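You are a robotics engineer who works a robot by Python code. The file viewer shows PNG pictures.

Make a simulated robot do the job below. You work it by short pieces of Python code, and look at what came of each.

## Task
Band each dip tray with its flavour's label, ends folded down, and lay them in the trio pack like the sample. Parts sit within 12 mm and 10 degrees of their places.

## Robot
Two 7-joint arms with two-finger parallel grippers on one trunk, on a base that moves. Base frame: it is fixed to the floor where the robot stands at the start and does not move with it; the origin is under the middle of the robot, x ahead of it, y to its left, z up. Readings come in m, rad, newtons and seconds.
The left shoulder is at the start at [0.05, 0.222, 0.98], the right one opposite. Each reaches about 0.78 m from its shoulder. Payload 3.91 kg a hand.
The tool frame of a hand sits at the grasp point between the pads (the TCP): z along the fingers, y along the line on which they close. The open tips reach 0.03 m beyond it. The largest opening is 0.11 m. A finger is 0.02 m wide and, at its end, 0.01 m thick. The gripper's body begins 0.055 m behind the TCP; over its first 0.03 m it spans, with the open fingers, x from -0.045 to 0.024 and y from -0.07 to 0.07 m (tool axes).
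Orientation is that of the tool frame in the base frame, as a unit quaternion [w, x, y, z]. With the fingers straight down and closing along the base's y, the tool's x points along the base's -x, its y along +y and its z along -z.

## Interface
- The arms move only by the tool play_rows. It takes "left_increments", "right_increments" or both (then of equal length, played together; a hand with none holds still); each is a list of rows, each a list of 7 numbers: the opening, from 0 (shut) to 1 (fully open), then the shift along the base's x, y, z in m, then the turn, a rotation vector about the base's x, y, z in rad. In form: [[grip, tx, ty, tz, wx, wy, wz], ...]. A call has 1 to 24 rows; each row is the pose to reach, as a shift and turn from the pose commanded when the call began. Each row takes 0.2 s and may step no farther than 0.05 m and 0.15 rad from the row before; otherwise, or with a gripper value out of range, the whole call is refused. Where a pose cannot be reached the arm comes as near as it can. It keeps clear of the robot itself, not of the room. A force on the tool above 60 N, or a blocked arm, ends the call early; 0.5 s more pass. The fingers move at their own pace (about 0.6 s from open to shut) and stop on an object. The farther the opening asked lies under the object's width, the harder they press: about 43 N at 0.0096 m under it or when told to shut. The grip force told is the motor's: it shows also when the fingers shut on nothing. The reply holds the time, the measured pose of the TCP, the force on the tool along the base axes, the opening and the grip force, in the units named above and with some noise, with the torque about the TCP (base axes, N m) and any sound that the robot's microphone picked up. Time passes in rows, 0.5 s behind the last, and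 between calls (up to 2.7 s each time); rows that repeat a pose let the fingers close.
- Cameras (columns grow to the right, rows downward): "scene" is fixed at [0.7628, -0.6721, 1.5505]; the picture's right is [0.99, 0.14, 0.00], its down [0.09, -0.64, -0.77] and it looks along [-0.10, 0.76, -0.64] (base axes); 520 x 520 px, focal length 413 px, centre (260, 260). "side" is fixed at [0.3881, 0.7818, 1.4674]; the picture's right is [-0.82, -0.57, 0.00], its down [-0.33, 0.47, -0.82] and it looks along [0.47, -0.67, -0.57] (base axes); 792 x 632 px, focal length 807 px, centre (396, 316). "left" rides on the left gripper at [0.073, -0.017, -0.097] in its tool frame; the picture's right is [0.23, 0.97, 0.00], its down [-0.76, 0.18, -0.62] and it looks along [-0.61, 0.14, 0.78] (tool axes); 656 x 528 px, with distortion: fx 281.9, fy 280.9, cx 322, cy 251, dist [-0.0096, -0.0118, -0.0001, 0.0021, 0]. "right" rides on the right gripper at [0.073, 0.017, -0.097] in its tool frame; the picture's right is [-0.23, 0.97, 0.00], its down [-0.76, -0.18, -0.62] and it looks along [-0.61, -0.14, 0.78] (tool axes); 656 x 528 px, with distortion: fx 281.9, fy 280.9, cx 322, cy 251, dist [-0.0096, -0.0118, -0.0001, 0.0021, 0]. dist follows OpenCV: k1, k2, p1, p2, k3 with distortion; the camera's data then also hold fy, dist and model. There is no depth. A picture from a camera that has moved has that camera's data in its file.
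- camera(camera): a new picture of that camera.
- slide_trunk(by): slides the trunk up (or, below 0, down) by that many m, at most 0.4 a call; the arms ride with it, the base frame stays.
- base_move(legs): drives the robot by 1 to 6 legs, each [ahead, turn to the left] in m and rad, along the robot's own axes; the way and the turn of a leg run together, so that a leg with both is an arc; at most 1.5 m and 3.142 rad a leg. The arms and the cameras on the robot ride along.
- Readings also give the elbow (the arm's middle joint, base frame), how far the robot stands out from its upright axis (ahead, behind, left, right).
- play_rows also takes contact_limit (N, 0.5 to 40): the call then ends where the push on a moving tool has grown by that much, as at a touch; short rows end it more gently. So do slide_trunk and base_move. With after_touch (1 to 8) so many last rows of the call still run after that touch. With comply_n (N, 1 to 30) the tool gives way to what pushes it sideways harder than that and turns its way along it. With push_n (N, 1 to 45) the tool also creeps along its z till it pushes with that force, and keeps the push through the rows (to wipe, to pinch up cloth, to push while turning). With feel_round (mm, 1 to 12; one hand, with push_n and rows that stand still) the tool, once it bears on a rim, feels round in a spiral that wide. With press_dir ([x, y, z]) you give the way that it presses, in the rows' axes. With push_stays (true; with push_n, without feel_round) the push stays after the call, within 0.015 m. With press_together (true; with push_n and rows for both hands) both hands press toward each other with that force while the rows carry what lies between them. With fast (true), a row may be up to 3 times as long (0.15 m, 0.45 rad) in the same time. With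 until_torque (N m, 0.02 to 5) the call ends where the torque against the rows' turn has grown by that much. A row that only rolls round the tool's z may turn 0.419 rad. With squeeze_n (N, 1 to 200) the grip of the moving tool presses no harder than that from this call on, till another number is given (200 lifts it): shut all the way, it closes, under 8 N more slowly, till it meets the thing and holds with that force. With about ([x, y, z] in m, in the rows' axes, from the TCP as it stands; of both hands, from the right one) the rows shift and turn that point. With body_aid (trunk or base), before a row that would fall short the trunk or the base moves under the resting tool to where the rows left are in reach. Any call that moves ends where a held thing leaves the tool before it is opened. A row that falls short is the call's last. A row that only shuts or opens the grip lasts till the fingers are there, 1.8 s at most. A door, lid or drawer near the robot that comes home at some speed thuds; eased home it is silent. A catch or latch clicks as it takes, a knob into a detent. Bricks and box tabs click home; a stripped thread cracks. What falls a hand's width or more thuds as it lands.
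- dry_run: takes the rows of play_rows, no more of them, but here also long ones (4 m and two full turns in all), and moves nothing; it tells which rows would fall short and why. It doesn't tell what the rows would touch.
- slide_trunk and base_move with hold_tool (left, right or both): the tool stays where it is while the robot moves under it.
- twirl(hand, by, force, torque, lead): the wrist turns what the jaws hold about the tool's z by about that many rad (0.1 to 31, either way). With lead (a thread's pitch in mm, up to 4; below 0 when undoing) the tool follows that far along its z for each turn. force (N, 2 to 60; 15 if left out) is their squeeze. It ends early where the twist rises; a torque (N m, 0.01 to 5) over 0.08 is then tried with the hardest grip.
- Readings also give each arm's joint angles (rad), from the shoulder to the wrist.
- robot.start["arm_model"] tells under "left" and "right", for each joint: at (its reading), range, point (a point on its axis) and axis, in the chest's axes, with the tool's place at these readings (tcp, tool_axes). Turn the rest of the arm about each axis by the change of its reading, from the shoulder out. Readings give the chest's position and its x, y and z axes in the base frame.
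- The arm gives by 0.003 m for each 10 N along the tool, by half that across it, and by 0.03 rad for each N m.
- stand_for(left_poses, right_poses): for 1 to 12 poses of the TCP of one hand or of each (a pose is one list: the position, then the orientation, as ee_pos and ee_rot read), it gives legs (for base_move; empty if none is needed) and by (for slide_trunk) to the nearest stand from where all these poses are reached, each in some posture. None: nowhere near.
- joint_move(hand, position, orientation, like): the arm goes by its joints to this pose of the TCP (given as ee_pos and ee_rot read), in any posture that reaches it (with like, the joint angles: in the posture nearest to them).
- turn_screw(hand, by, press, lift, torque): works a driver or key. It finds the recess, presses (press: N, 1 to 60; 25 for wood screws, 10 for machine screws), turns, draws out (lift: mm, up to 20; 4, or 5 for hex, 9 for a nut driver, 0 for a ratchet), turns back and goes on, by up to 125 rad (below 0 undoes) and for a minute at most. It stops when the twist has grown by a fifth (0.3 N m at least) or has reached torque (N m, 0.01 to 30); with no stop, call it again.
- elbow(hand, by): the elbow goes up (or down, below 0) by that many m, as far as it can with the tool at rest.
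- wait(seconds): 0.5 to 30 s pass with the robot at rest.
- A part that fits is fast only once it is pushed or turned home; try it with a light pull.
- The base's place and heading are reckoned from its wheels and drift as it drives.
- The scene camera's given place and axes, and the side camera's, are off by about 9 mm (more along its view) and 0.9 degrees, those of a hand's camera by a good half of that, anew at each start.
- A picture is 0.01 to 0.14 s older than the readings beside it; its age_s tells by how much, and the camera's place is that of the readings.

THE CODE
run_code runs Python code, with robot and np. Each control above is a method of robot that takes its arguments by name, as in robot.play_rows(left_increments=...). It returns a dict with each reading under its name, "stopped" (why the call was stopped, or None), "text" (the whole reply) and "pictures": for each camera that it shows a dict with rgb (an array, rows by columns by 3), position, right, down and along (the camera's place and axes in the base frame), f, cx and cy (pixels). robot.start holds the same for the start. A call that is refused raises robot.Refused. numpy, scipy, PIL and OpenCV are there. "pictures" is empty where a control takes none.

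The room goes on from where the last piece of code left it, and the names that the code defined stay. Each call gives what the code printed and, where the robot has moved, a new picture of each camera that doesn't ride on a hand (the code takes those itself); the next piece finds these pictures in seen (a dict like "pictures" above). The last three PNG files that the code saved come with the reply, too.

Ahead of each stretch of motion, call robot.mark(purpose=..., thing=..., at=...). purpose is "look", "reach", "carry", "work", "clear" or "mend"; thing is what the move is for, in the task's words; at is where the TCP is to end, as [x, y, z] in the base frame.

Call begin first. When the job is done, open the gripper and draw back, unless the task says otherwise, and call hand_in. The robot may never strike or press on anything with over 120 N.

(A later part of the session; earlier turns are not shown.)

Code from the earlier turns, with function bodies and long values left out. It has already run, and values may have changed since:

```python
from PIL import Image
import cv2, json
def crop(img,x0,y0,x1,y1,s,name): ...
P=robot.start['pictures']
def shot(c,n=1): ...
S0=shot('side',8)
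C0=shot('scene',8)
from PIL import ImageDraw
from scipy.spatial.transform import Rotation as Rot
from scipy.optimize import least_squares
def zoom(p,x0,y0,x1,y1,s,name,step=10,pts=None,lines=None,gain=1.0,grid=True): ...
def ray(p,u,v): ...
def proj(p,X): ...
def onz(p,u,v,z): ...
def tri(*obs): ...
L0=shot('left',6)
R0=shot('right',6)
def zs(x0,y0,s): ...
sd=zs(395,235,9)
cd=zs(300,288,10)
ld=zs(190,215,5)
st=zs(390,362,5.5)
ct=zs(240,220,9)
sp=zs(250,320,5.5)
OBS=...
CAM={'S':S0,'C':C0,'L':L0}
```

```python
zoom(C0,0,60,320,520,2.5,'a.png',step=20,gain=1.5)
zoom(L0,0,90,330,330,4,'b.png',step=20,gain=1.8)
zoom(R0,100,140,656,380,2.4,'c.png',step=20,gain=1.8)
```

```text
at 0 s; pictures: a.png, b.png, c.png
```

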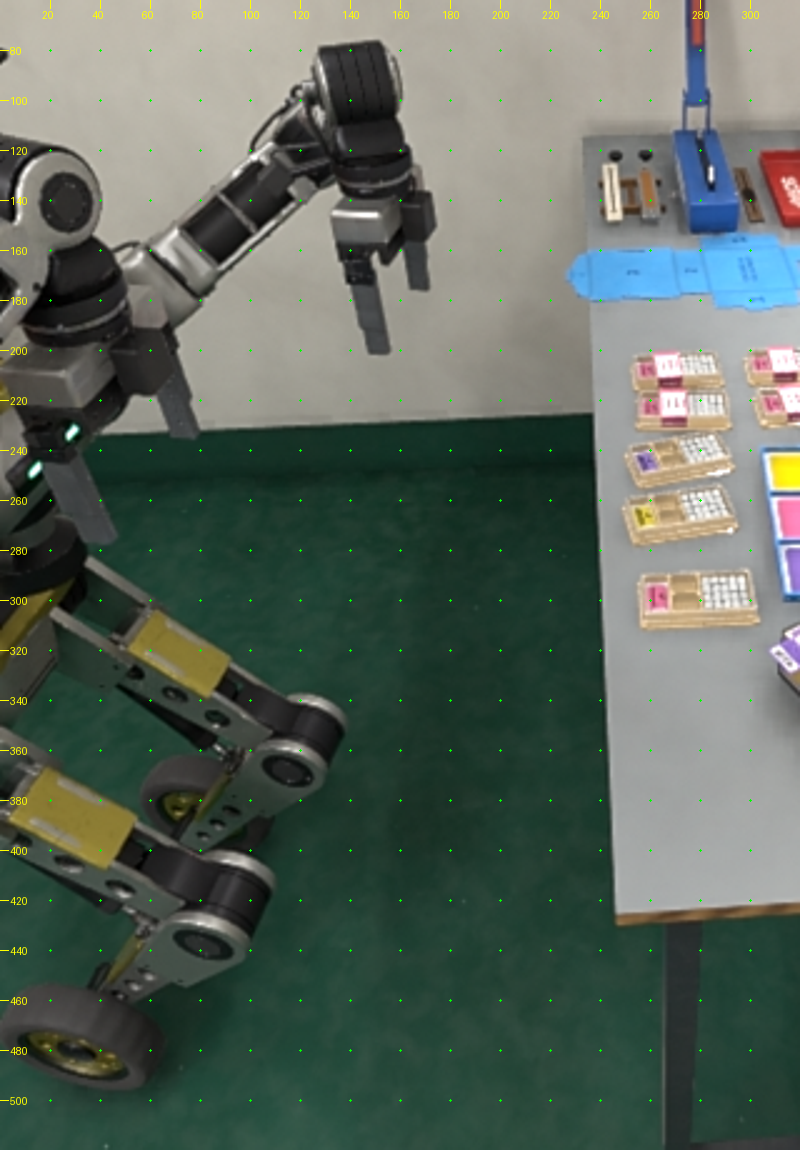

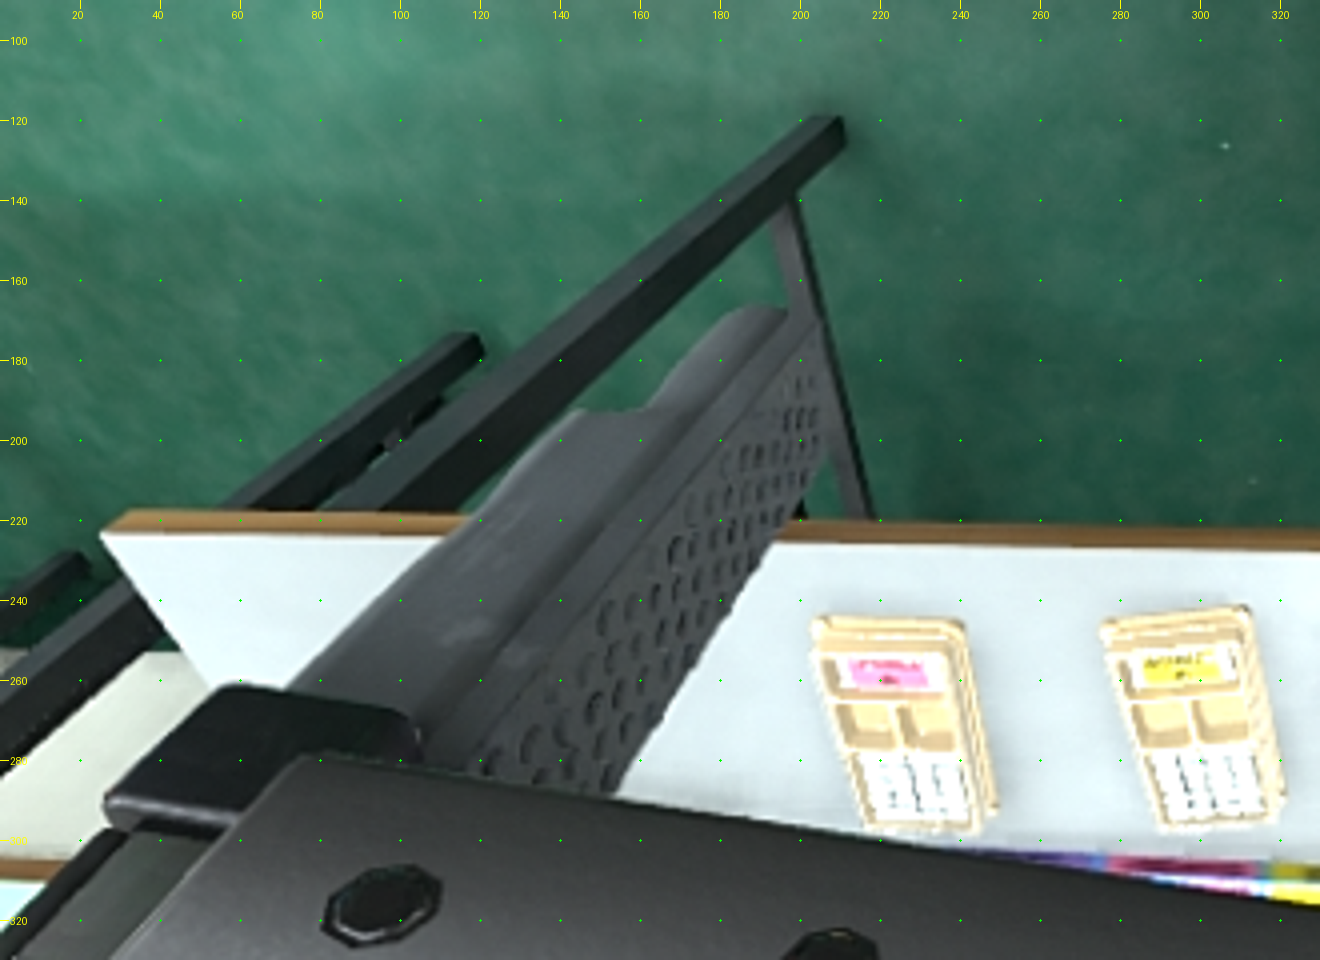

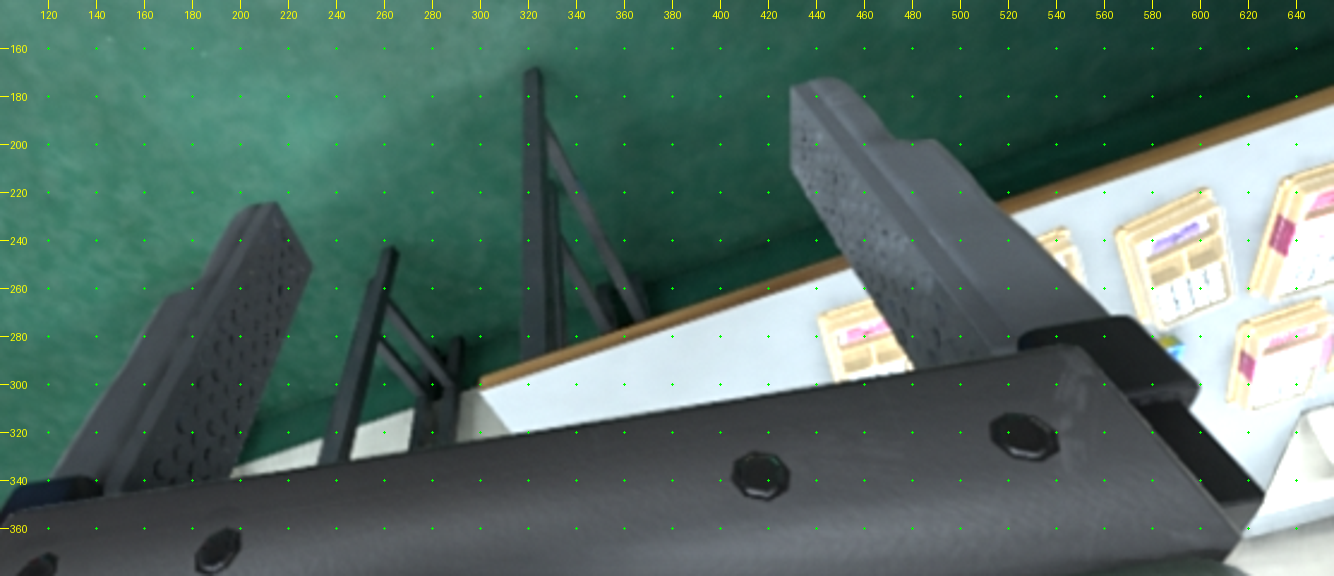

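```python
def q2R(q): return Rot.from_quat([q[1],q[2],q[3],q[0]])
def R2q(R): x,y,z,w=R.as_quat(); return [w,x,y,z]
r=robot.camera(camera='left'); print({k:v for k,v in r.items() if k!='pictures'})
for i in range(3):
    r=robot.camera(camera='left'); print({k:v for k,v in r['pictures']['left'].items() if k in('position','along','right')})
ST=robot.start
NOM={}
for h,p in (('left',P['left']),('right',P['right'])):
    R=q2R(ST[h+'_ee_rot']); t=np.array(ST[h+'_ee_pos'])
    M=np.c_[p['right'],p['down'],p['along']]
    NOM[h]=(R.inv().apply(p['position']-t), R.inv()*Rot.from_matrix(M))
    print(h,NOM[h][0],NOM[h][1].as_matrix().T)
tips=np.array([[.01,-.055,.03],[-.01,-.055,.03],[.01,.055,.03],[-.01,.055,.03]])
def toolcam(h,p):
    t,R=NOM[h]; M=R.as_matrix(); q=dict(p); q.update(position=t,right=M[:,0],down=M[:,1],along=M[:,2]); return q
pl=proj(toolcam('left',L0),tips); pr=proj(toolcam('right',R0),tips); print(pl,pr)
def four(items,name):
    ims=[]
    for it in items:
        zoom(*it[0],'/tmp/_t.png',**it[1]); ims.append(Image.open('/tmp/_t.png').copy())
    W=sum(i.width for i in ims);H=max(i.height for i in ims); o=Image.new('RGB',(W,H));x=0
    for i in ims:o.paste(i,(x,0));x+=i.width
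    o.save(name)
four([((L0,170,150,240,230,9),dict(pts=pl,gain=2.2)),((L0,390,200,460,280,9),dict(pts=pl,gain=2.2))],'a.png')
four([((R0,180,205,250,285,9),dict(pts=pr,gain=2.2)),((R0,410,155,480,235,9),dict(pts=pr,gain=2.2))],'b.png')
```

```text
{'stopped': None, 'text': 'taken', 'taken': ''}
{'position': array([0.3242, 0.1433, 1.1714]), 'right': array([-0.2298,  0.9733, -0.001 ]), 'along': array([ 0.6089,  0.1429, -0.7803])}
{'position': array([0.3242, 0.1433, 1.1714]), 'right': array([-0.2298,  0.9733, -0.001 ]), 'along': array([ 0.6089,  0.1429, -0.7803])}
{'position': array([0.3242, 0.1433, 1.1714]), 'right': array([-0.2298,  0.9733, -0.001 ]), 'along': array([ 0.6089,  0.1429, -0.7803])}
left [ 0.0734 -0.016  -0.0986] [[ 0.2278  0.9737  0.0006]
 [-0.7609  0.1784 -0.6239]
 [-0.6076  0.1417  0.7815]]
right [ 0.0734  0.0161 -0.0978] [[-0.2248  0.9744  0.001 ]
 [-0.7626 -0.1753 -0.6227]
 [-0.6066 -0.1407  0.7825]]
[[212.0381 169.4191]
 [212.3168 205.3903]
 [425.4835 214.5773]
 [409.7363 243.8187]] [[218.2934 215.6429]
 [233.889  244.8977]
 [432.9363 170.7661]
 [432.4528 206.9227]]
at 0 s; pictures: a.png, _t.png, b.png
```

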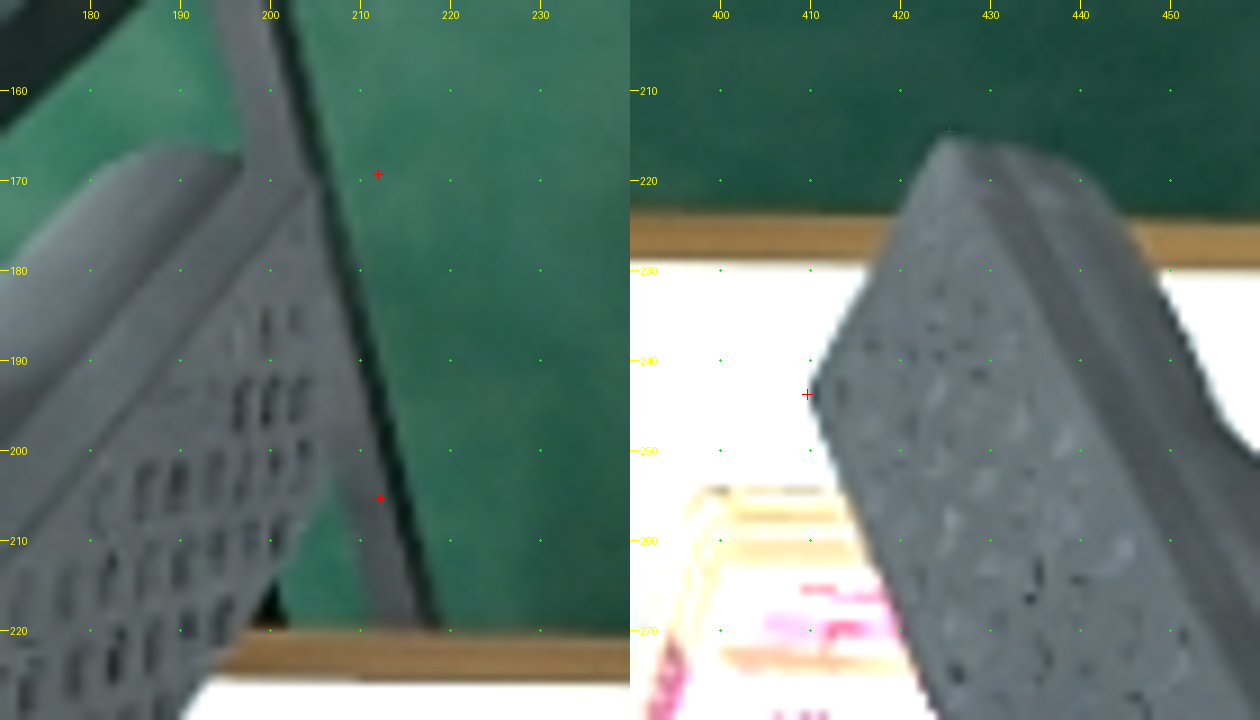

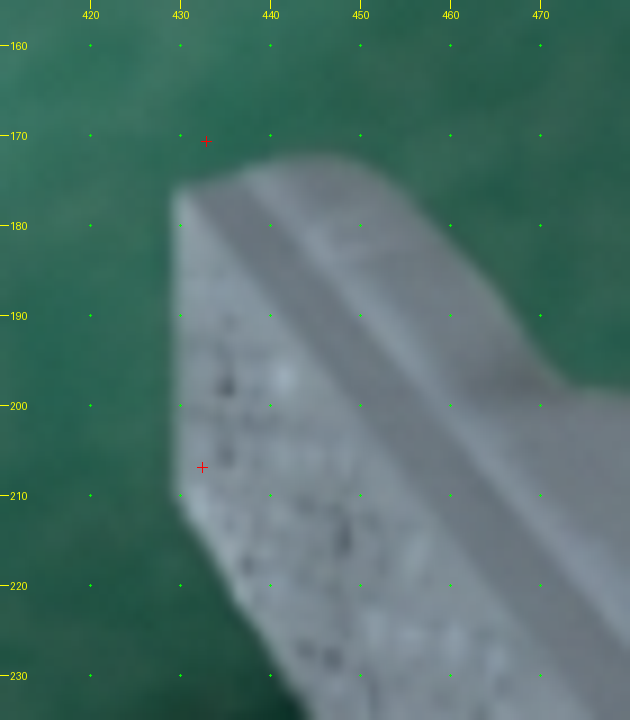

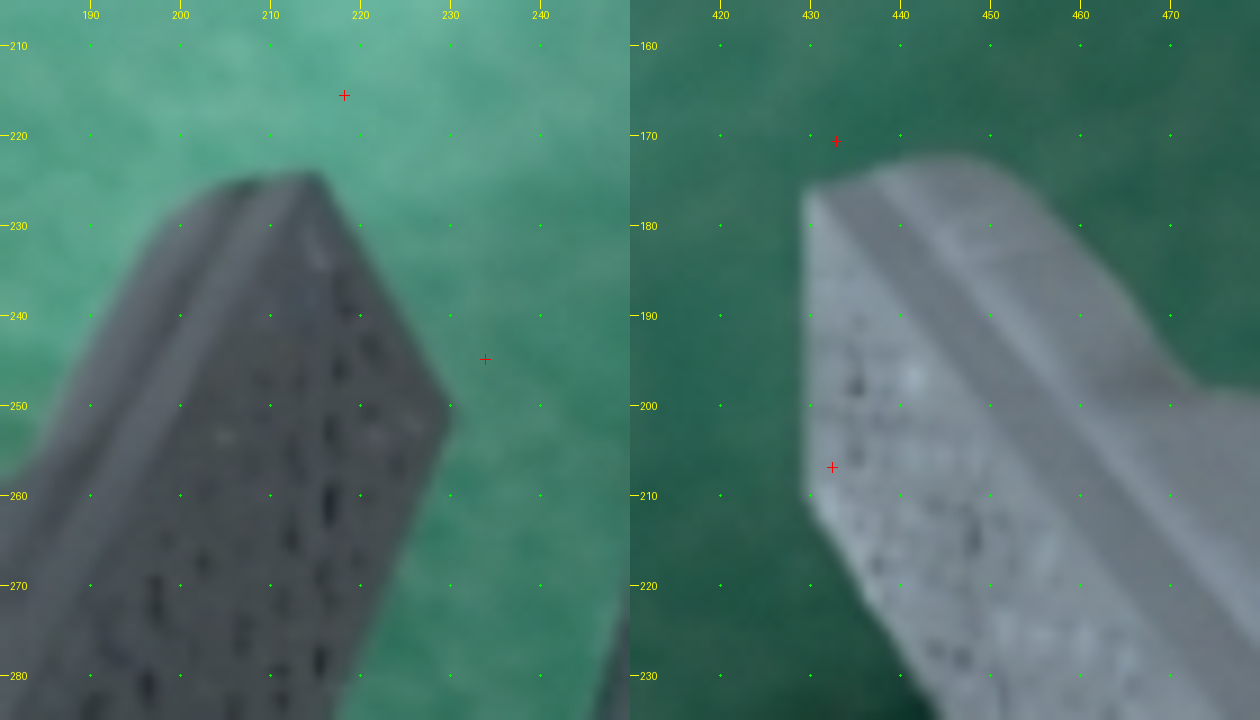

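```python
def four(items,name):
    import io
    ims=[]
    for it in items:
        b=io.BytesIO(); b.name='x.bmp'; zoom(*it[0],b,**it[1]); b.seek(0); ims.append(Image.open(b).copy())
    W=sum(i.width for i in ims);H=max(i.height for i in ims); o=Image.new('RGB',(W,H));x=0
    for i in ims:o.paste(i,(x,0));x+=i.width
    o.save(name)
def mount(sgn):
    a=np.array([-0.6068,0.1413*sgn,0.7822]);a/=np.linalg.norm(a); r=np.array([0.2268*sgn,0.9739,0]); r-=a*(r@a); r/=np.linalg.norm(r); d=np.cross(a,r)
    return np.array([0.073,-0.017*sgn,-0.0974]),Rot.from_matrix(np.c_[r,d,a])
NOM={'left':mount(1),'right':mount(-1)}
def camR(p): return Rot.from_matrix(np.c_[p['right'],p['down'],p['along']])
def toolpose(h,p):
    R=camR(p)*NOM[h][1].inv(); return np.array(p['position'])-R.apply(NOM[h][0]),R
def corr(p,c):
    R=camR(p); q=dict(p); q['position']=np.array(p['position'])+R.apply(c[:3]); M=(R*Rot.from_rotvec(c[3:6])).as_matrix()
    q.update(right=M[:,0],down=M[:,1],along=M[:,2]); return q
for p,n in((S0,'side'),(C0,'scene'),(L0,'left'),(R0,'right')): p['cam']=n
def shot(c,n=1):
    rs=[robot.camera(camera=c) for i in range(n)]
    p=dict(rs[-1]['pictures'][c]); p['rgb']=np.mean([np.asarray(r['pictures'][c]['rgb']).astype(float) for r in rs],0); p['cam']=c
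    return p
CAM['R']=R0
rd=zs(100,140,2.4); l2=zs(0,90,4); c2=zs(0,60,2.5)
OBS['tabCorner']={'S':(636.5,295.5),'C':c2(616,915),'L':l2(99,534),'R':rd(477,389)}
TIPOBS={'left':[(1,-1,.11,205,171),(-1,-1,.11,206.6,203.5),(1,1,.11,425,215),(-1,1,.11,409.7,243.7)],
        'right':[(1,-1,.11,215.3,224),(-1,-1,.11,230.6,251.5),(1,1,.11,429,176),(-1,1,.11,429.2,210)]}
def BA0():
    names=list(OBS); cams=['side','scene','left','right']
    X0=np.array([tri(*[(CAM[c],*uv) for c,uv in OBS[k].items()])[0] for k in names])
    def f(x):
        cs={c:x[6*i:6*i+6] for i,c in enumerate(cams)}; fw,fz,fy=x[24:27]; X=x[27:].reshape(-1,3); res=[]
        for c,p in CAM.items():
            idx=[i for i,k in enumerate(names) if c in OBS[k]]
            res+=list(((proj(corr(p,cs[p['cam']]),X[idx])-np.array([OBS[names[i]][c] for i in idx]))/0.5).ravel())
        for h in('left','right'):
            tc=corr(toolcam(h,L0),cs[h])
            for sx,sy,w,u,v in TIPOBS[h]: res+=list((proj(tc,[sx*fw,sy*(w/2+fy),fz])[0]-[u,v])/0.8)
        for c in cams:
            k=1 if c in('side','scene') else .55
            res+=list(cs[c][:3]/(0.006*k))+list(cs[c][3:]/(0.009*k))
        res+=[(fw-.01)/.0005,(fz-.03)/.001,fy/.0005]
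        return np.array(res)
    s=least_squares(f,np.r_[np.zeros(24),.01,.03,0,X0.ravel()],loss='soft_l1',x_scale=0.001)
    print('rms',np.sqrt(np.mean(s.fun**2)),s.x[24:27])
    return {c:s.x[6*i:6*i+6] for i,c in enumerate(cams)},dict(zip(names,s.x[27:].reshape(-1,3)))
CS,PT=BA0()
for k in CS:print(k,CS[k])
for k in PT:print(k,PT[k])
Sc=corr(S0,CS['side']);Cc=corr(C0,CS['scene']);Lc=corr(L0,CS['left']);Rc=corr(R0,CS['right'])
print('leg',tri((Lc,*l2(828,117)),(Rc,*rd(533,68))), onz(Lc,*l2(828,117),0), onz(Lc,586,131,0))
print('edge',onz(Lc,*l2(1300,550),PT['tabCorner'][2]))
o,d=ray(Cc,*c2(275,890)); 
for y in(-.1,-.15):print('knee',o+d*(y-o[1])/d[1])
o,d=ray(Cc,*c2(347,725)); 
for y in(.2,.15):print('knee',o+d*(y-o[1])/d[1])
```

```text
rms 0.45277024724561926 [0.0095 0.0298 0.0002]
side [-0.0027  0.0016 -0.0131  0.0051  0.0011  0.003 ]
scene [-0.0012  0.0029  0.0026  0.0004 -0.0066 -0.0013]
left [ 0.0034  0.0004  0.002  -0.0007 -0.0048  0.0008]
right [ 0.0002 -0.0023 -0.0006  0.0039  0.002   0.0126]
hdrTopR [0.9232 0.0954 0.8457]
hdrTopL [0.8852 0.3352 0.8439]
packFR [0.7872 0.0731 0.8073]
packFL [0.7479 0.3147 0.8073]
div1 [0.7766 0.1546 0.8065]
div2 [0.7636 0.2339 0.8063]
grapeTipL [ 0.775  -0.0478  0.8554]
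grapeTipR [ 0.7957 -0.0728  0.8549]
blueTipL [ 0.8054 -0.0842  0.8553]
blueTipR [ 0.8263 -0.1095  0.8549]
lemTipL [ 0.8357 -0.121   0.8557]
lemTipR [ 0.8567 -0.1462  0.8554]
strTipL [ 0.8667 -0.1581  0.8558]
strTipR [ 0.8878 -0.1832  0.8553]
grapeW_bl [ 0.8335 -0.0004  0.8559]
grapeW_br [ 0.852  -0.0228  0.8558]
strW_bl [ 0.926  -0.1114  0.8553]
strW_br [ 0.9444 -0.1331  0.856 ]
dispFRtop [ 0.9127 -0.1733  0.8551]
dispFLtop [ 0.7881 -0.0251  0.8545]
sT1 [0.7037 0.0586 0.8128]
sT2 [0.6751 0.0527 0.813 ]
lT1 [0.6704 0.1846 0.8127]
lT2 [0.6429 0.1751 0.8133]
gT1 [0.6575 0.2838 0.8133]
gT2 [0.6305 0.2718 0.8141]
sDrop [0.667  0.0505 0.8077]
lDrop [0.6347 0.1714 0.8083]
gDrop [0.6231 0.268  0.8085]
tabCorner [ 0.6761 -0.278   0.7928]
leg (array([ 0.6957, -0.2245,  0.0245]), [0.0025708644158493484, 0.0025708644158494837]) [ 0.701  -0.2314  0.    ] [0.3954 1.2425 0.    ]
edge [0.5719 0.2076 0.7928]
knee [ 0.2242 -0.1     0.4016]
knee [ 0.2711 -0.15    0.5017]
knee [0.1836 0.2    0.3237]
knee [0.2168 0.15   0.3938]
at 0 s; pictures: none, as the robot has not moved
```

```python
def rect(p,ctr,yaw,z,hx,hy,res=0.00015,gain=1.0,step=0.01,marks=None):
    # top-down view on plane z; image up = local +x, image left = local +y
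    ex=np.array([np.cos(yaw),np.sin(yaw),0]);ey=np.array([-np.sin(yaw),np.cos(yaw),0])
    xs=np.arange(hx,-hx,-res);ys=np.arange(hy,-hy,-res)
    X=np.array([ctr[0],ctr[1],z])+xs[:,None,None]*ex+ys[None,:,None]*ey
    uv=(proj(p,X.reshape(-1,3))-0.5).reshape(len(xs),len(ys),2).astype(np.float32)
    out=cv2.remap(np.clip(np.asarray(p['rgb'])*gain,0,255).astype(np.float32),uv[...,0],uv[...,1],cv2.INTER_CUBIC)
    im=Image.fromarray(np.clip(out,0,255).astype(np.uint8));d=ImageDraw.Draw(im)
    for x in np.arange(-int(hx/step),int(hx/step)+1)*step:
        d.text((2,(hx-x)/res-5),str(int(round(x*1000))),fill=(255,255,0))
        for y in np.arange(-int(hy/step),int(hy/step)+1)*step:
            U,V=(hy-y)/res,(hx-x)/res; k=5 if abs(x)+abs(y)<1e-9 else 2
            d.line([(U-k,V),(U+k,V)],fill=(0,255,0));d.line([(U,V-k),(U,V+k)],fill=(0,255,0))
    for y in np.arange(-int(hy/step),int(hy/step)+1)*step: d.text(((hy-y)/res-6,2),str(int(round(y*1000))),fill=(255,255,0))
    if marks:
        for L in marks: d.line([((hy-y)/res,(hx-x)/res) for x,y in L],fill=(255,0,0))
    return im
def hcat(ims,name):
    W=sum(i.width+4 for i in ims);H=max(i.height for i in ims); o=Image.new('RGB',(W,H));x=0
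    for i in ims:o.paste(i,(x,0));x+=i.width+4
    o.save(name)
v=PT['grapeTipL']-PT['strTipR']; yawD=np.arctan2(v[1],v[0])-np.pi/2; print(np.degrees(yawD),np.linalg.norm(v))
g=(PT['grapeTipL']+PT['grapeTipR'])/2; eD=np.array([np.cos(yawD),np.sin(yawD),0])
hcat([rect(p,g+eD*.05,yawD,.8555,.08,.04,gain=1.2,res=.00018) for p in(Sc,Cc)],'a.png')
b=onz(Sc,288,549,.816);print(b)
hcat([rect(p,b,np.radians(12),.816,.09,.05,gain=1.2,res=.00018) for p in(Sc,Cc)],'b.png')
AM=robot.start['arm_model']
def fk(h,q):
    m=AM[h];R=np.eye(3);t=np.zeros(3);pts=[]
    for i in range(7):
        a=np.array(m['axis'][i]);a=a/np.linalg.norm(a);p=np.array(m['point'][i]);pts.append(R@p+t)
        Ri=Rot.from_rotvec(a*(q[i]-m['at'][i])).as_matrix(); t=R@(p-Ri@p)+t; R=R@Ri
    return R@np.array(m['tcp'])+t,R@np.array(m['tool_axes']).T,pts
def down(hd): # tool x heading (deg), fingers straight down
    return Rot.from_euler('z',hd-180,degrees=True)*Rot.from_quat([0,1,0,0])
def pose(p,hd): return list(map(float,p))+list(map(float,R2q(down(hd))))
RP=[pose([.792,-.055,.88],40),pose([.884,-.165,.88],40),pose([.884,-.165,.94],40),pose([.682,.093,.842],-79),pose([.644,.215,.842],-70),pose([.628,.312,.842],-66)]
LP=[pose([.69,.056,.83],191),pose([.657,.18,.83],200),pose([.644,.278,.83],204),pose([.835,.122,.83],189),pose([.835,.122,.89],189),pose([.81,.283,.83],189)]
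print(robot.stand_for(left_poses=LP,right_poses=RP)['text'])
```

```text
39.790037075190845 0.1762002529068406
[0.7828 0.4121 0.816 ]
legs: [[0.0, 0.321], [0.4743, 0.0], [0.0, -0.321]]
by: -0.1
at 0 s; pictures: scene, side, a.png, b.png
```

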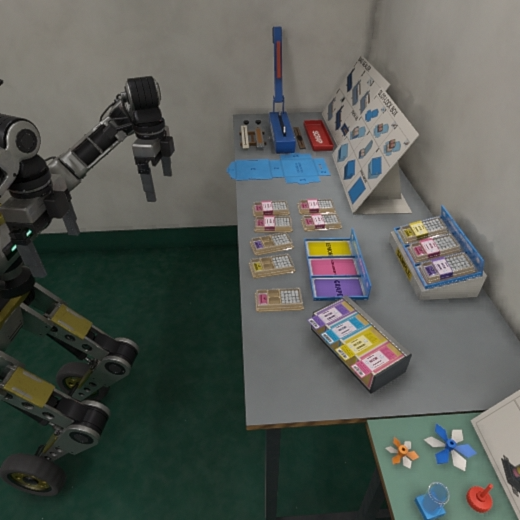

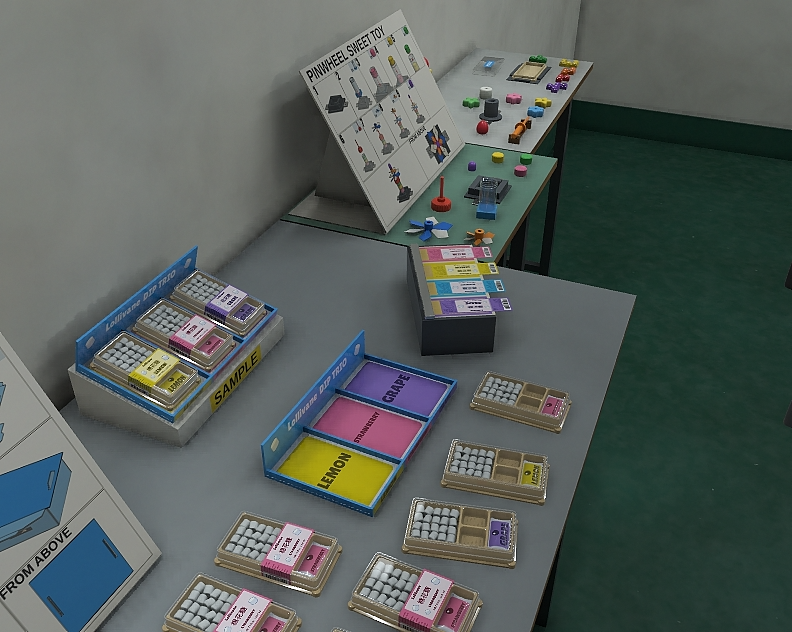

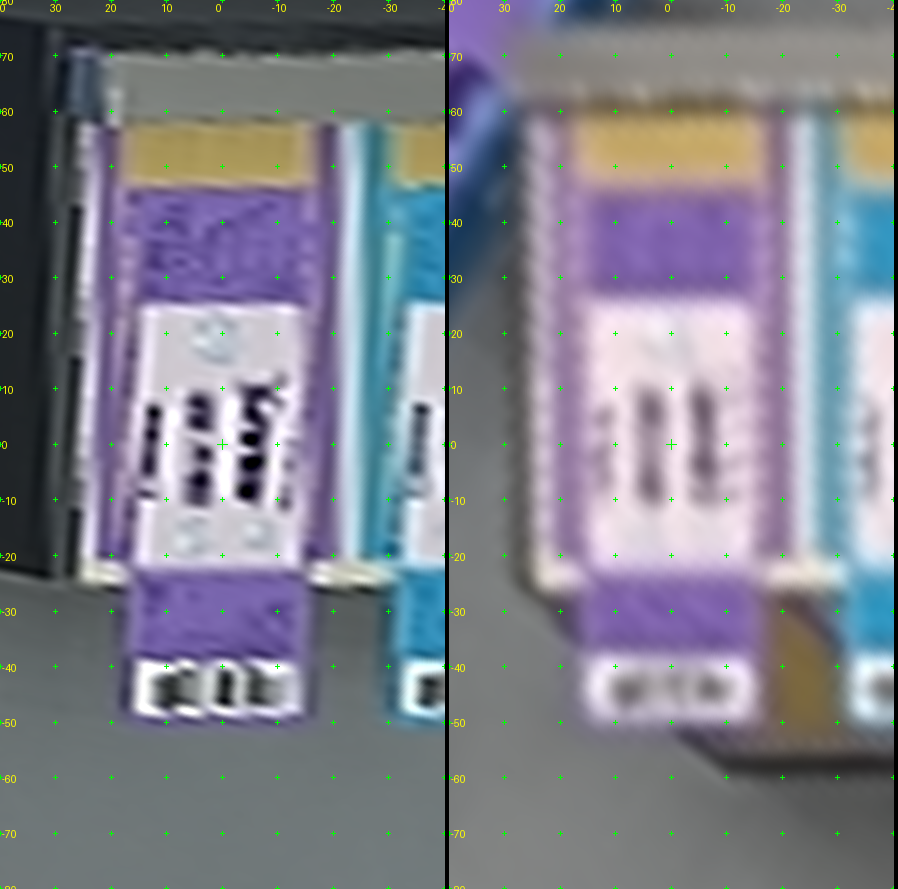

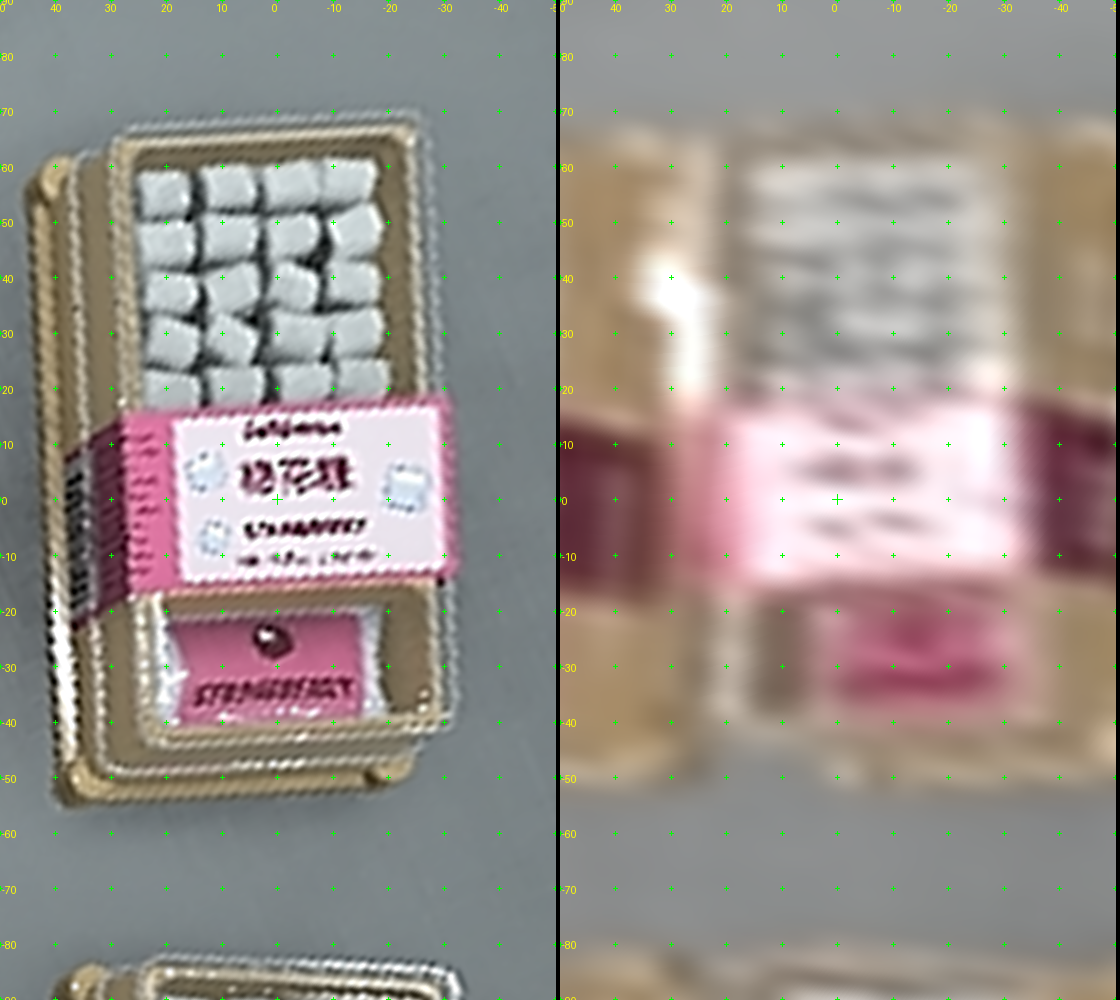

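```python
CMD={}
for h,p in(('left',L0),('right',R0)):
    CMD[h]=toolpose(h,p); print(h,CMD[h][0],R2q(CMD[h][1]))
def rel(stand,p,hd):
    x,y,th,dz=stand; c,s=np.cos(np.radians(th)),np.sin(np.radians(th)); d=np.array(p)-[x,y,dz]
    return np.array([c*d[0]+s*d[1],-s*d[0]+c*d[1],d[2]]),hd-th
RW=[([.72,-.08,.98],110),([.792,-.055,.94],40),([.792,-.055,.88],40),([.72,.12,.93],-15),([.628,.312,.87],-66),([.628,.312,.842],-66),([.72,.12,.93],-15),([.884,-.165,.94],40),([.884,-.165,.88],40),([.76,-.1,.93],-15),([.682,.093,.842],-79),([.644,.215,.842],-70)]
LW=[([.644,.278,.93],204),([.644,.278,.83],204),([.835,.122,.89],189),([.835,.122,.83],189),([.69,.056,.88],191),([.69,.056,.83],191),([.657,.18,.83],200),([.81,.283,.83],189)]
def dry(h,stand,W):
    rows=[]
    for p,hd in W:
        pp,hh=rel(stand,p,hd); rows.append([.5,*map(float,pp-CMD[h][0]),0,0,float(np.radians(hh-180))])
    return robot.dry_run(**{h+'_increments':rows})['text']
for stand in[(.36,.12,9,0),(.36,.12,9,.1),(.38,.08,20,.1)]:
    print(stand);print(' R',dry('right',stand,RW));print(' L',dry('left',stand,LW))
```

```text
left [0.3975 0.1605 1.0742] [np.float64(0.001597374121647177), np.float64(-0.0015202782081733535), np.float64(0.9999975581401425), np.float64(-0.00014444319864768962)]
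right [ 0.3114 -0.1416  1.1056] [np.float64(-0.0003396104032308833), np.float64(-2.742384866072367e-05), np.float64(0.9999998484932642), np.float64(-0.00043234957509216687)]
(0.36, 0.12, 9, 0)
 R right hand would fall short: row 6 (row 6: the arm would meet the robot's body; short by 0.027 m and 0.0 rad; another posture of the arm reaches the last pose; with body_aid the robot looks for a place from which the rows are in reach)
 L left hand would fall short: row 5 (row 5: the arm would meet the other arm; short by 0.048 m and 0.0 rad; another posture of the arm reaches the last pose; with body_aid the robot looks for a place from which the rows are in reach)
(0.36, 0.12, 9, 0.1)
 R every row is in reach
 L every row is in reach
(0.38, 0.08, 20, 0.1)
 R right hand would fall short: row 6, 11 (row 6: the arm would meet the robot's body; short by 0.013 m and 0.0 rad; another posture of the arm reaches the last pose; with body_aid the robot looks for a place from which the rows are in reach)
 L every row is in reach
at 0 s; pictures: scene, side
```

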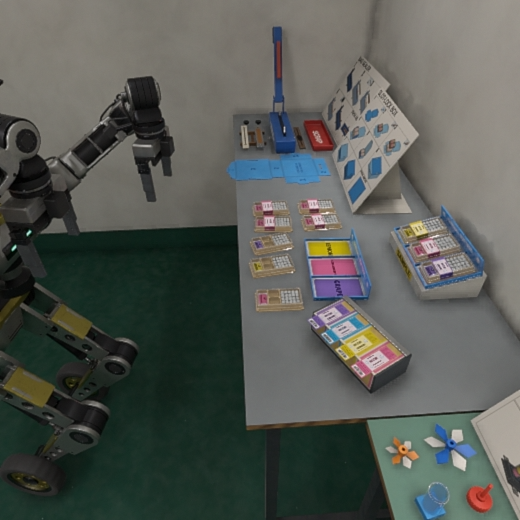

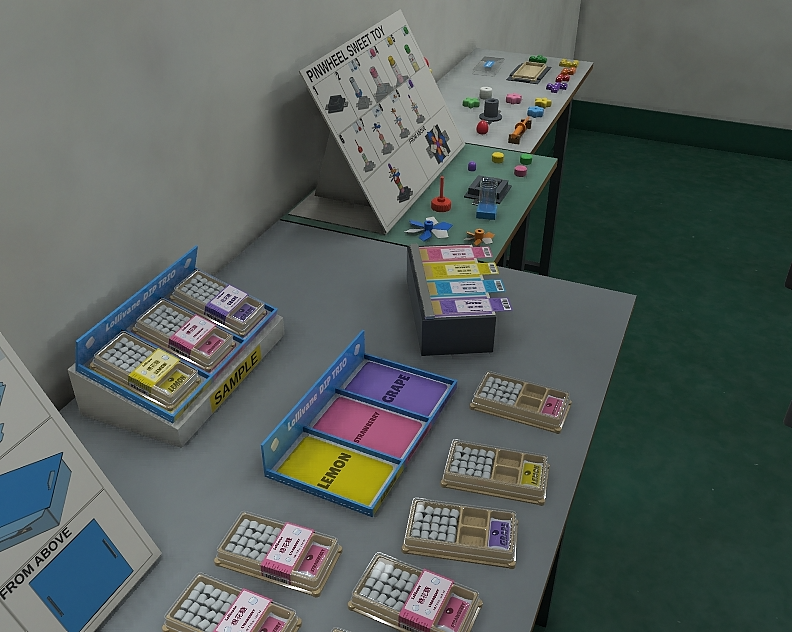

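```python
for stand in[(.34,.12,9,.1),(.32,.12,9,.1),(.38,.12,9,.1),(.36,.10,9,.1),(.36,.14,9,.1),(.36,.16,9,.1),(.36,.12,9,.06),(.36,.12,9,.14),(.36,.12,5,.1),(.36,.12,13,.1)]:
    print(stand);print(' R',dry('right',stand,RW)[:130]);print(' L',dry('left',stand,LW)[:130])
```

```text
(0.34, 0.12, 9, 0.1)
 R every row is in reach
 L every row is in reach
(0.32, 0.12, 9, 0.1)
 R every row is in reach
 L every row is in reach
(0.38, 0.12, 9, 0.1)
 R right hand would fall short: row 6 (row 6: the arm would meet the robot's body; short by 0.014 m and 0.0 rad; another posture of t
 L every row is in reach
(0.36, 0.1, 9, 0.1)
 R every row is in reach
 L every row is in reach
(0.36, 0.14, 9, 0.1)
 R every row is in reach
 L every row is in reach
(0.36, 0.16, 9, 0.1)
 R every row is in reach
 L every row is in reach
(0.36, 0.12, 9, 0.06)
 R every row is in reach
 L every row is in reach
(0.36, 0.12, 9, 0.14)
 R every row is in reach
 L every row is in reach
(0.36, 0.12, 5, 0.1)
 R right hand would fall short: row 5 (row 5: the arm would meet the robot's body; short by 0.008 m and 0.035 rad; another posture of
 L every row is in reach
(0.36, 0.12, 13, 0.1)
 R right hand would fall short: row 11 (row 11: joint 3, 7 at its end (1 is at the shoulder); short by 0.006 m and 0.035 rad; another
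 L every row is in reach
at 0 s; pictures: scene, side
```

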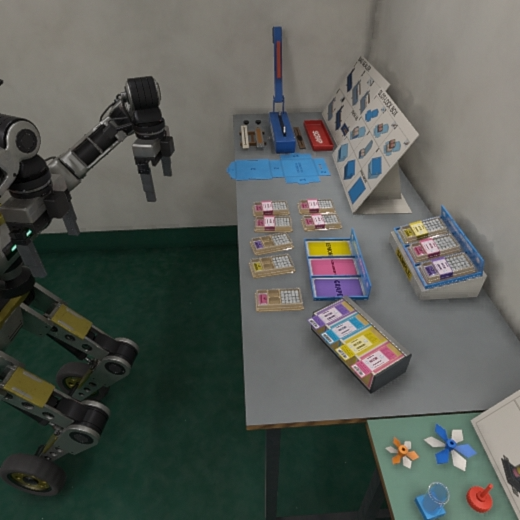

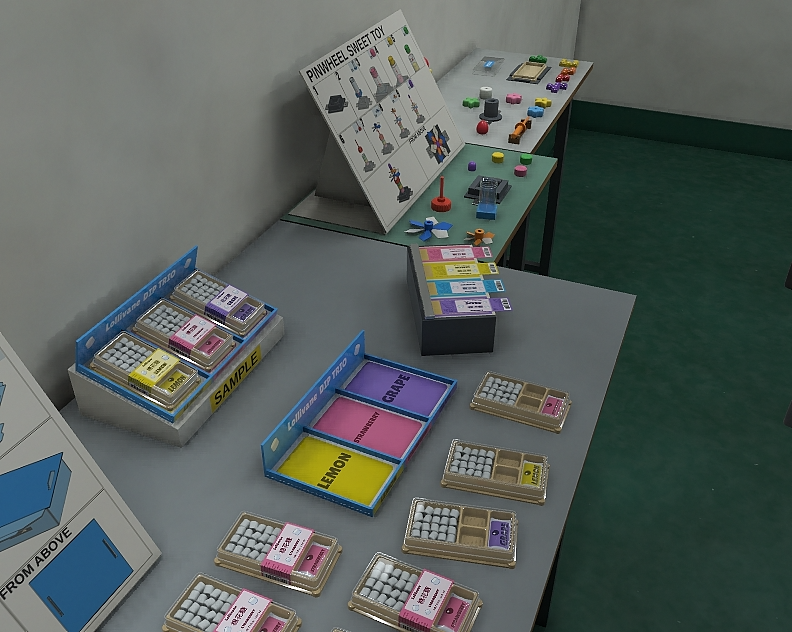

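```python
def arcs(legs,s=(0,0,0)):
    x,y,t=s
    for L,a in legs:
        c=L*np.sinc(a/2/np.pi); x+=c*np.cos(t+a/2); y+=c*np.sin(t+a/2); t+=a
    return np.array([x,y,t])
s=least_squares(lambda v:arcs([(v[0],v[1]),(v[0],v[2])])-[.345,.12,np.radians(9)],[.18,.5,-.4]).x; print(s)
def show(r,hs=('left','right')):
    print('t',r.get('clock'),'stopped',r['stopped'])
    for h in hs: print(h,r[h+'_ee_pos'],r[h+'_ee_rot'],'F',r[h+'_force'],'T',r[h+'_wrist_torque'],'w',r[h+'_grip_width'],'g',r[h+'_grasp_force'],'q',r[h+'_joint angles'])
    for k,v in r.items():
        if k not in robot.start: print('  ',k,v)
robot.mark(purpose='reach',thing='labels and dip trays on the table',at=[.675,.03,1.105])
r=robot.base_move(legs=[[float(s[0]),float(s[1])],[float(s[0]),float(s[2])]]); print(r['text'])
if r['stopped'] is None:
    r=robot.slide_trunk(by=0.09,hold_tool='both'); print(r['text'])
L1=shot('left',4);R1=shot('right',4)
Image.fromarray(np.hstack([L1['rgb'],R1['rgb']]).astype(np.uint8)).save('a.png')
```

```text
[ 0.1848  0.5907 -0.4336]
clock: 3.6
left_ee_pos: [0.7088, 0.3393, 1.0727]
left_ee_rot: [0.0, -0.077, 0.997, 0.0]
left_force: [-0.1, -0.4, -0.7]
left_wrist_torque: [0.02, -0.01, 0.01]
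left_grip_width: 0.11
left_grasp_force: 0.1
left_joint angles: [2.197, 0.606, -1.485, 1.522, -1.037, 2.011, -2.08]
left_elbow: [0.5364, 0.5298, 1.1327]
right_ee_pos: [0.6704, 0.0284, 1.1054]
right_ee_rot: [-0.001, -0.077, 0.997, 0.0]
right_force: [0.1, -0.2, -0.6]
right_wrist_torque: [0.0, 0.0, -0.01]
right_grip_width: 0.1099
right_grasp_force: 0.0
right_joint angles: [2.353, 0.63, -1.443, 1.698, -0.803, 2.011, -1.85]
right_elbow: [0.6245, -0.2235, 1.1588]
trunk travel left (down, up): [-0.222, 0.26]
robot x, y, heading: [0.3416, 0.1212, 0.156]
stands out: [0.443, 0.293, 0.44, 0.446]
chest position: [0.3414, 0.1194, 0.9801]
chest axes: [[0.988, 0.1542, -0.0001], [-0.1542, 0.988, 0.0001], [0.0002, -0.0001, 1.0]]
clock: 5.5
left_ee_pos: [0.7103, 0.3385, 1.0716]
left_ee_rot: [0.0, -0.077, 0.997, 0.0]
left_force: [-0.8, 0.7, 0.5]
left_wrist_torque: [0.02, 0.0, -0.04]
left_grip_width: 0.11
left_grasp_force: 0.1
left_joint angles: [2.063, 0.712, -1.546, 1.768, -1.127, 1.827, -2.019]
left_elbow: [0.5369, 0.5555, 1.1805]
right_ee_pos: [0.6711, 0.0276, 1.1028]
right_ee_rot: [-0.001, -0.076, 0.997, 0.0]
right_force: [0.4, 0.1, -0.3]
right_wrist_torque: [0.01, -0.03, 0.01]
right_grip_width: 0.1099
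right_grasp_force: 0.2
right_joint angles: [2.229, 0.735, -1.504, 1.979, -0.904, 1.815, -1.794]
right_elbow: [0.6357, -0.247, 1.2129]
trunk travel left (down, up): [-0.312, 0.17]
robot x, y, heading: [0.3421, 0.1213, 0.154]
stands out: [0.442, 0.293, 0.462, 0.467]
chest position: [0.3411, 0.119, 1.0671]
chest axes: [[0.9881, 0.1538, -0.0001], [-0.1538, 0.9881, 0.0], [0.0001, 0.0, 1.0]]
at 5 s; pictures: scene, side, a.png
```

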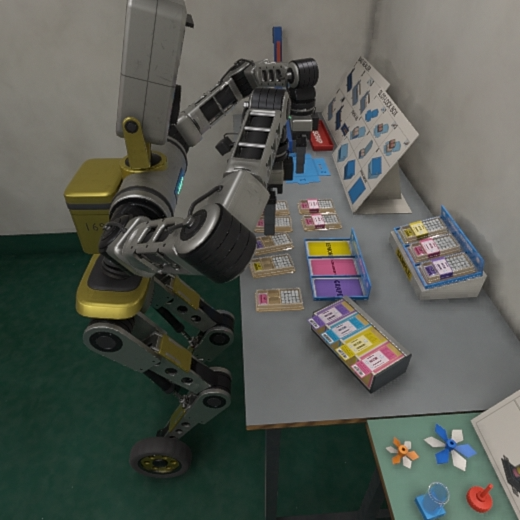

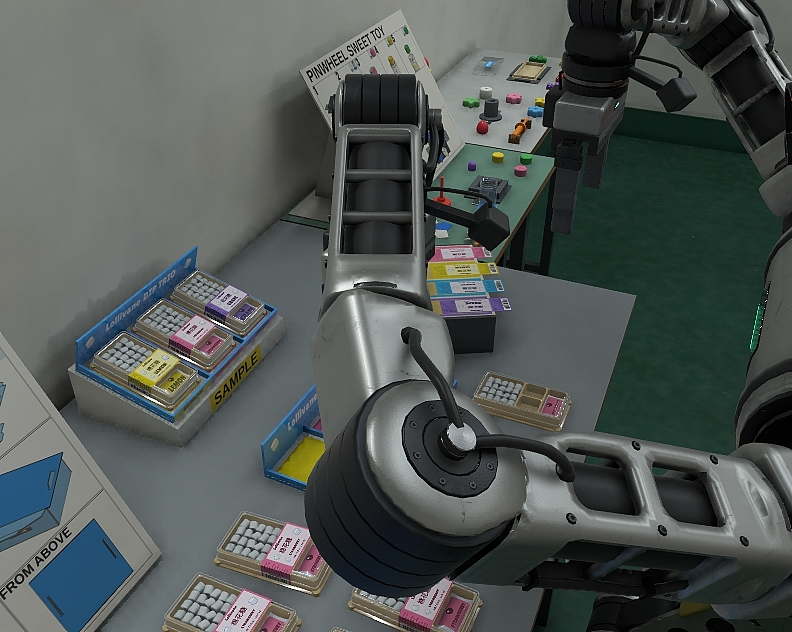

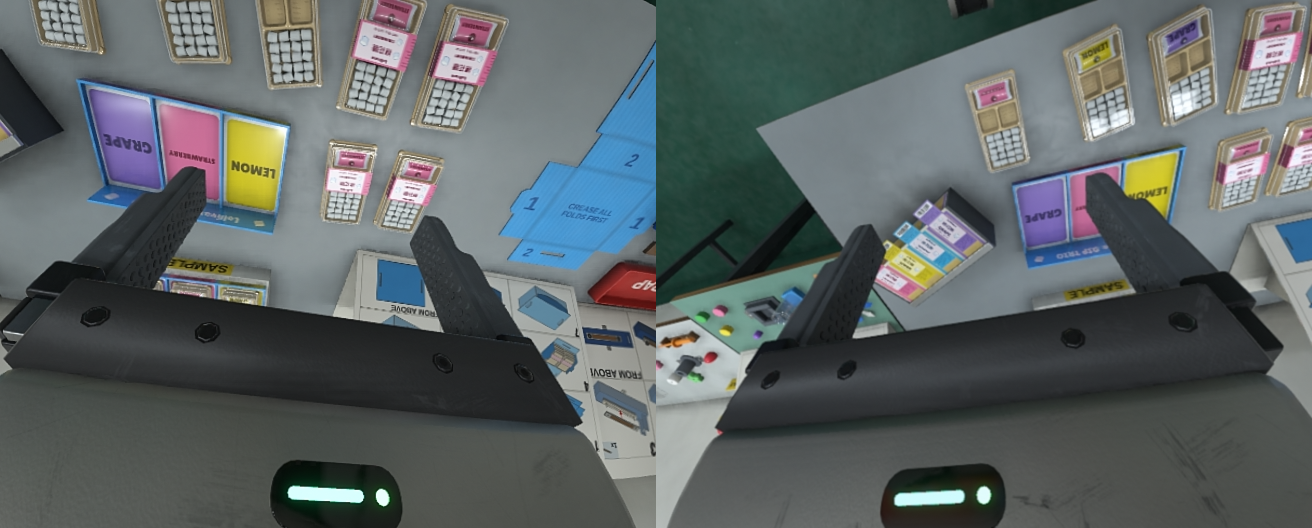

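```python
from scipy.interpolate import PchipInterpolator
LAST=r
def meas(h):
    p=robot.camera(camera=h)['pictures'][h]; return toolpose(h,p)
def head(R): x=R.apply([1,0,0]); return float(np.degrees(np.arctan2(x[1],x[0])))
GR={'left':1.0,'right':1.0}
for h in('left','right'):
    t,R=meas(h); CMD[h]=((t+np.array(r[h+'_ee_pos']))/2,R); print(h,t,head(R))
HD={h:head(CMD[h][1])%360 for h in CMD}; TILT={'left':0.,'right':0.}
def ori(hd,tilt=0): return down(hd)*Rot.from_euler('y',tilt,degrees=True)   # tilt>0: fingers lean toward tool +x, which rises
def path(h,wps,v=0.04,w=0.125,n=None,ease=True):
    # wps: (pos, heading, opening in m[, tilt]); smooth curve through them
    K=[np.r_[CMD[h][0],HD[h],GR[h]*.11,TILT[h]]]+[np.r_[a[0],a[1],a[2],a[3] if len(a)>3 else 0] for a in wps]; K=np.array(K)
    d=np.diff(K,axis=0); L=np.maximum(np.maximum(np.linalg.norm(d[:,:3],axis=1)/v,np.radians(np.hypot(d[:,3],d[:,5]))/w),.3); s=np.r_[0,np.cumsum(L)]
    f=PchipInterpolator(s,K); ss=np.linspace(0,s[-1],400); D=np.diff(f(ss),axis=0)
    c=np.r_[0,np.cumsum(np.maximum(np.maximum(np.linalg.norm(D[:,:3],axis=1)/v,np.radians(np.hypot(D[:,3],D[:,5]))/w),1e-4))]
    if n is None: n=int(np.ceil(c[-1]+(1.6 if ease else 0)))
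    wt=np.ones(n)
    if ease and n>=4: wt[0]=wt[-1]=.4; wt[1]=wt[-2]=.8
    return f(np.interp(np.cumsum(wt)/wt.sum()*c[-1],c,ss))
def torows(h,A):
    return [[float(np.clip(a[4]/.11,0,1)),*map(float,a[:3]-CMD[h][0]),*map(float,(ori(a[3],a[5])*CMD[h][1].inv()).as_rotvec())] for a in A]
def play(check=True,quiet=False,**kw):
    global LAST
    A={h:np.array(kw.pop(h)) for h in('left','right') if h in kw}
    n=max(len(a) for a in A.values()); A={h:np.vstack([a]+[a[-1:]]*(n-len(a))) for h,a in A.items()}
    rows={h+'_increments':torows(h,a) for h,a in A.items()}
    if check:
        t=robot.dry_run(**rows)['text']
        if 'every row' not in t: raise RuntimeError(t)
    r=robot.play_rows(**rows,**kw); LAST=r
    for h,a in A.items():
        a=a[-1]; GR[h]=a[4]/.11
        if r['stopped'] is None and 'push_n' not in kw: CMD[h]=(a[:3].copy(),ori(a[3],a[5])); HD[h]=a[3]; TILT[h]=a[5]
        else:
            t,R=meas(h); CMD[h]=((t+np.array(r[h+'_ee_pos']))/2,R); HD[h]+=(head(R)-HD[h]+180)%360-180
    if not quiet:
        show(r,list(A))
        for h in A: t,R=meas(h); print('  cmd',CMD[h][0],round(HD[h],2),'cam',t,round(head(R),2))
    return r
def C(p): return corr(p,CS[p['cam']])
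pts=np.array([PT[k] for k in PT])
zoom(R1,200,10,560,310,3.4,'a.png',step=20,pts=proj(C(R1),pts))
sTip=(PT['strTipL']+PT['strTipR'])/2
tgt=sTip+eD*.009+[0,0,.085]
robot.mark(purpose='reach',thing='strawberry label',at=list(map(float,sTip+eD*.009+[0,0,.026])))
A=path('right',[(tgt,np.degrees(yawD),.040)],w=.135); print(len(A))
r=play(right=A)
R2=shot('right',6); zoom(R2,0,0,656,400,2,'b.png',step=20,pts=proj(C(R2),pts))
```

```text
left [0.7102 0.3397 1.0735] -171.08262003168
right [0.6719 0.028  1.1045] -171.15088130753344
21
t 10.1 stopped None
right [0.8819, -0.1641, 0.9417] [0.0, 0.94, 0.34, 0.001] F [0.3, 0.2, 0.2] T [0.02, 0.01, 0.0] w 0.0402 g 0.0 q [1.997, 0.979, -2.005, 1.44, -1.33, 1.529, -0.136]
   right joints allow a turn about the tool's z of [3.142, -2.793]
  cmd [ 0.8842 -0.1649  0.9406] 39.79 cam [ 0.8819 -0.1642  0.942 ] 39.73
at 10 s; pictures: scene, side, a.png, b.png
```

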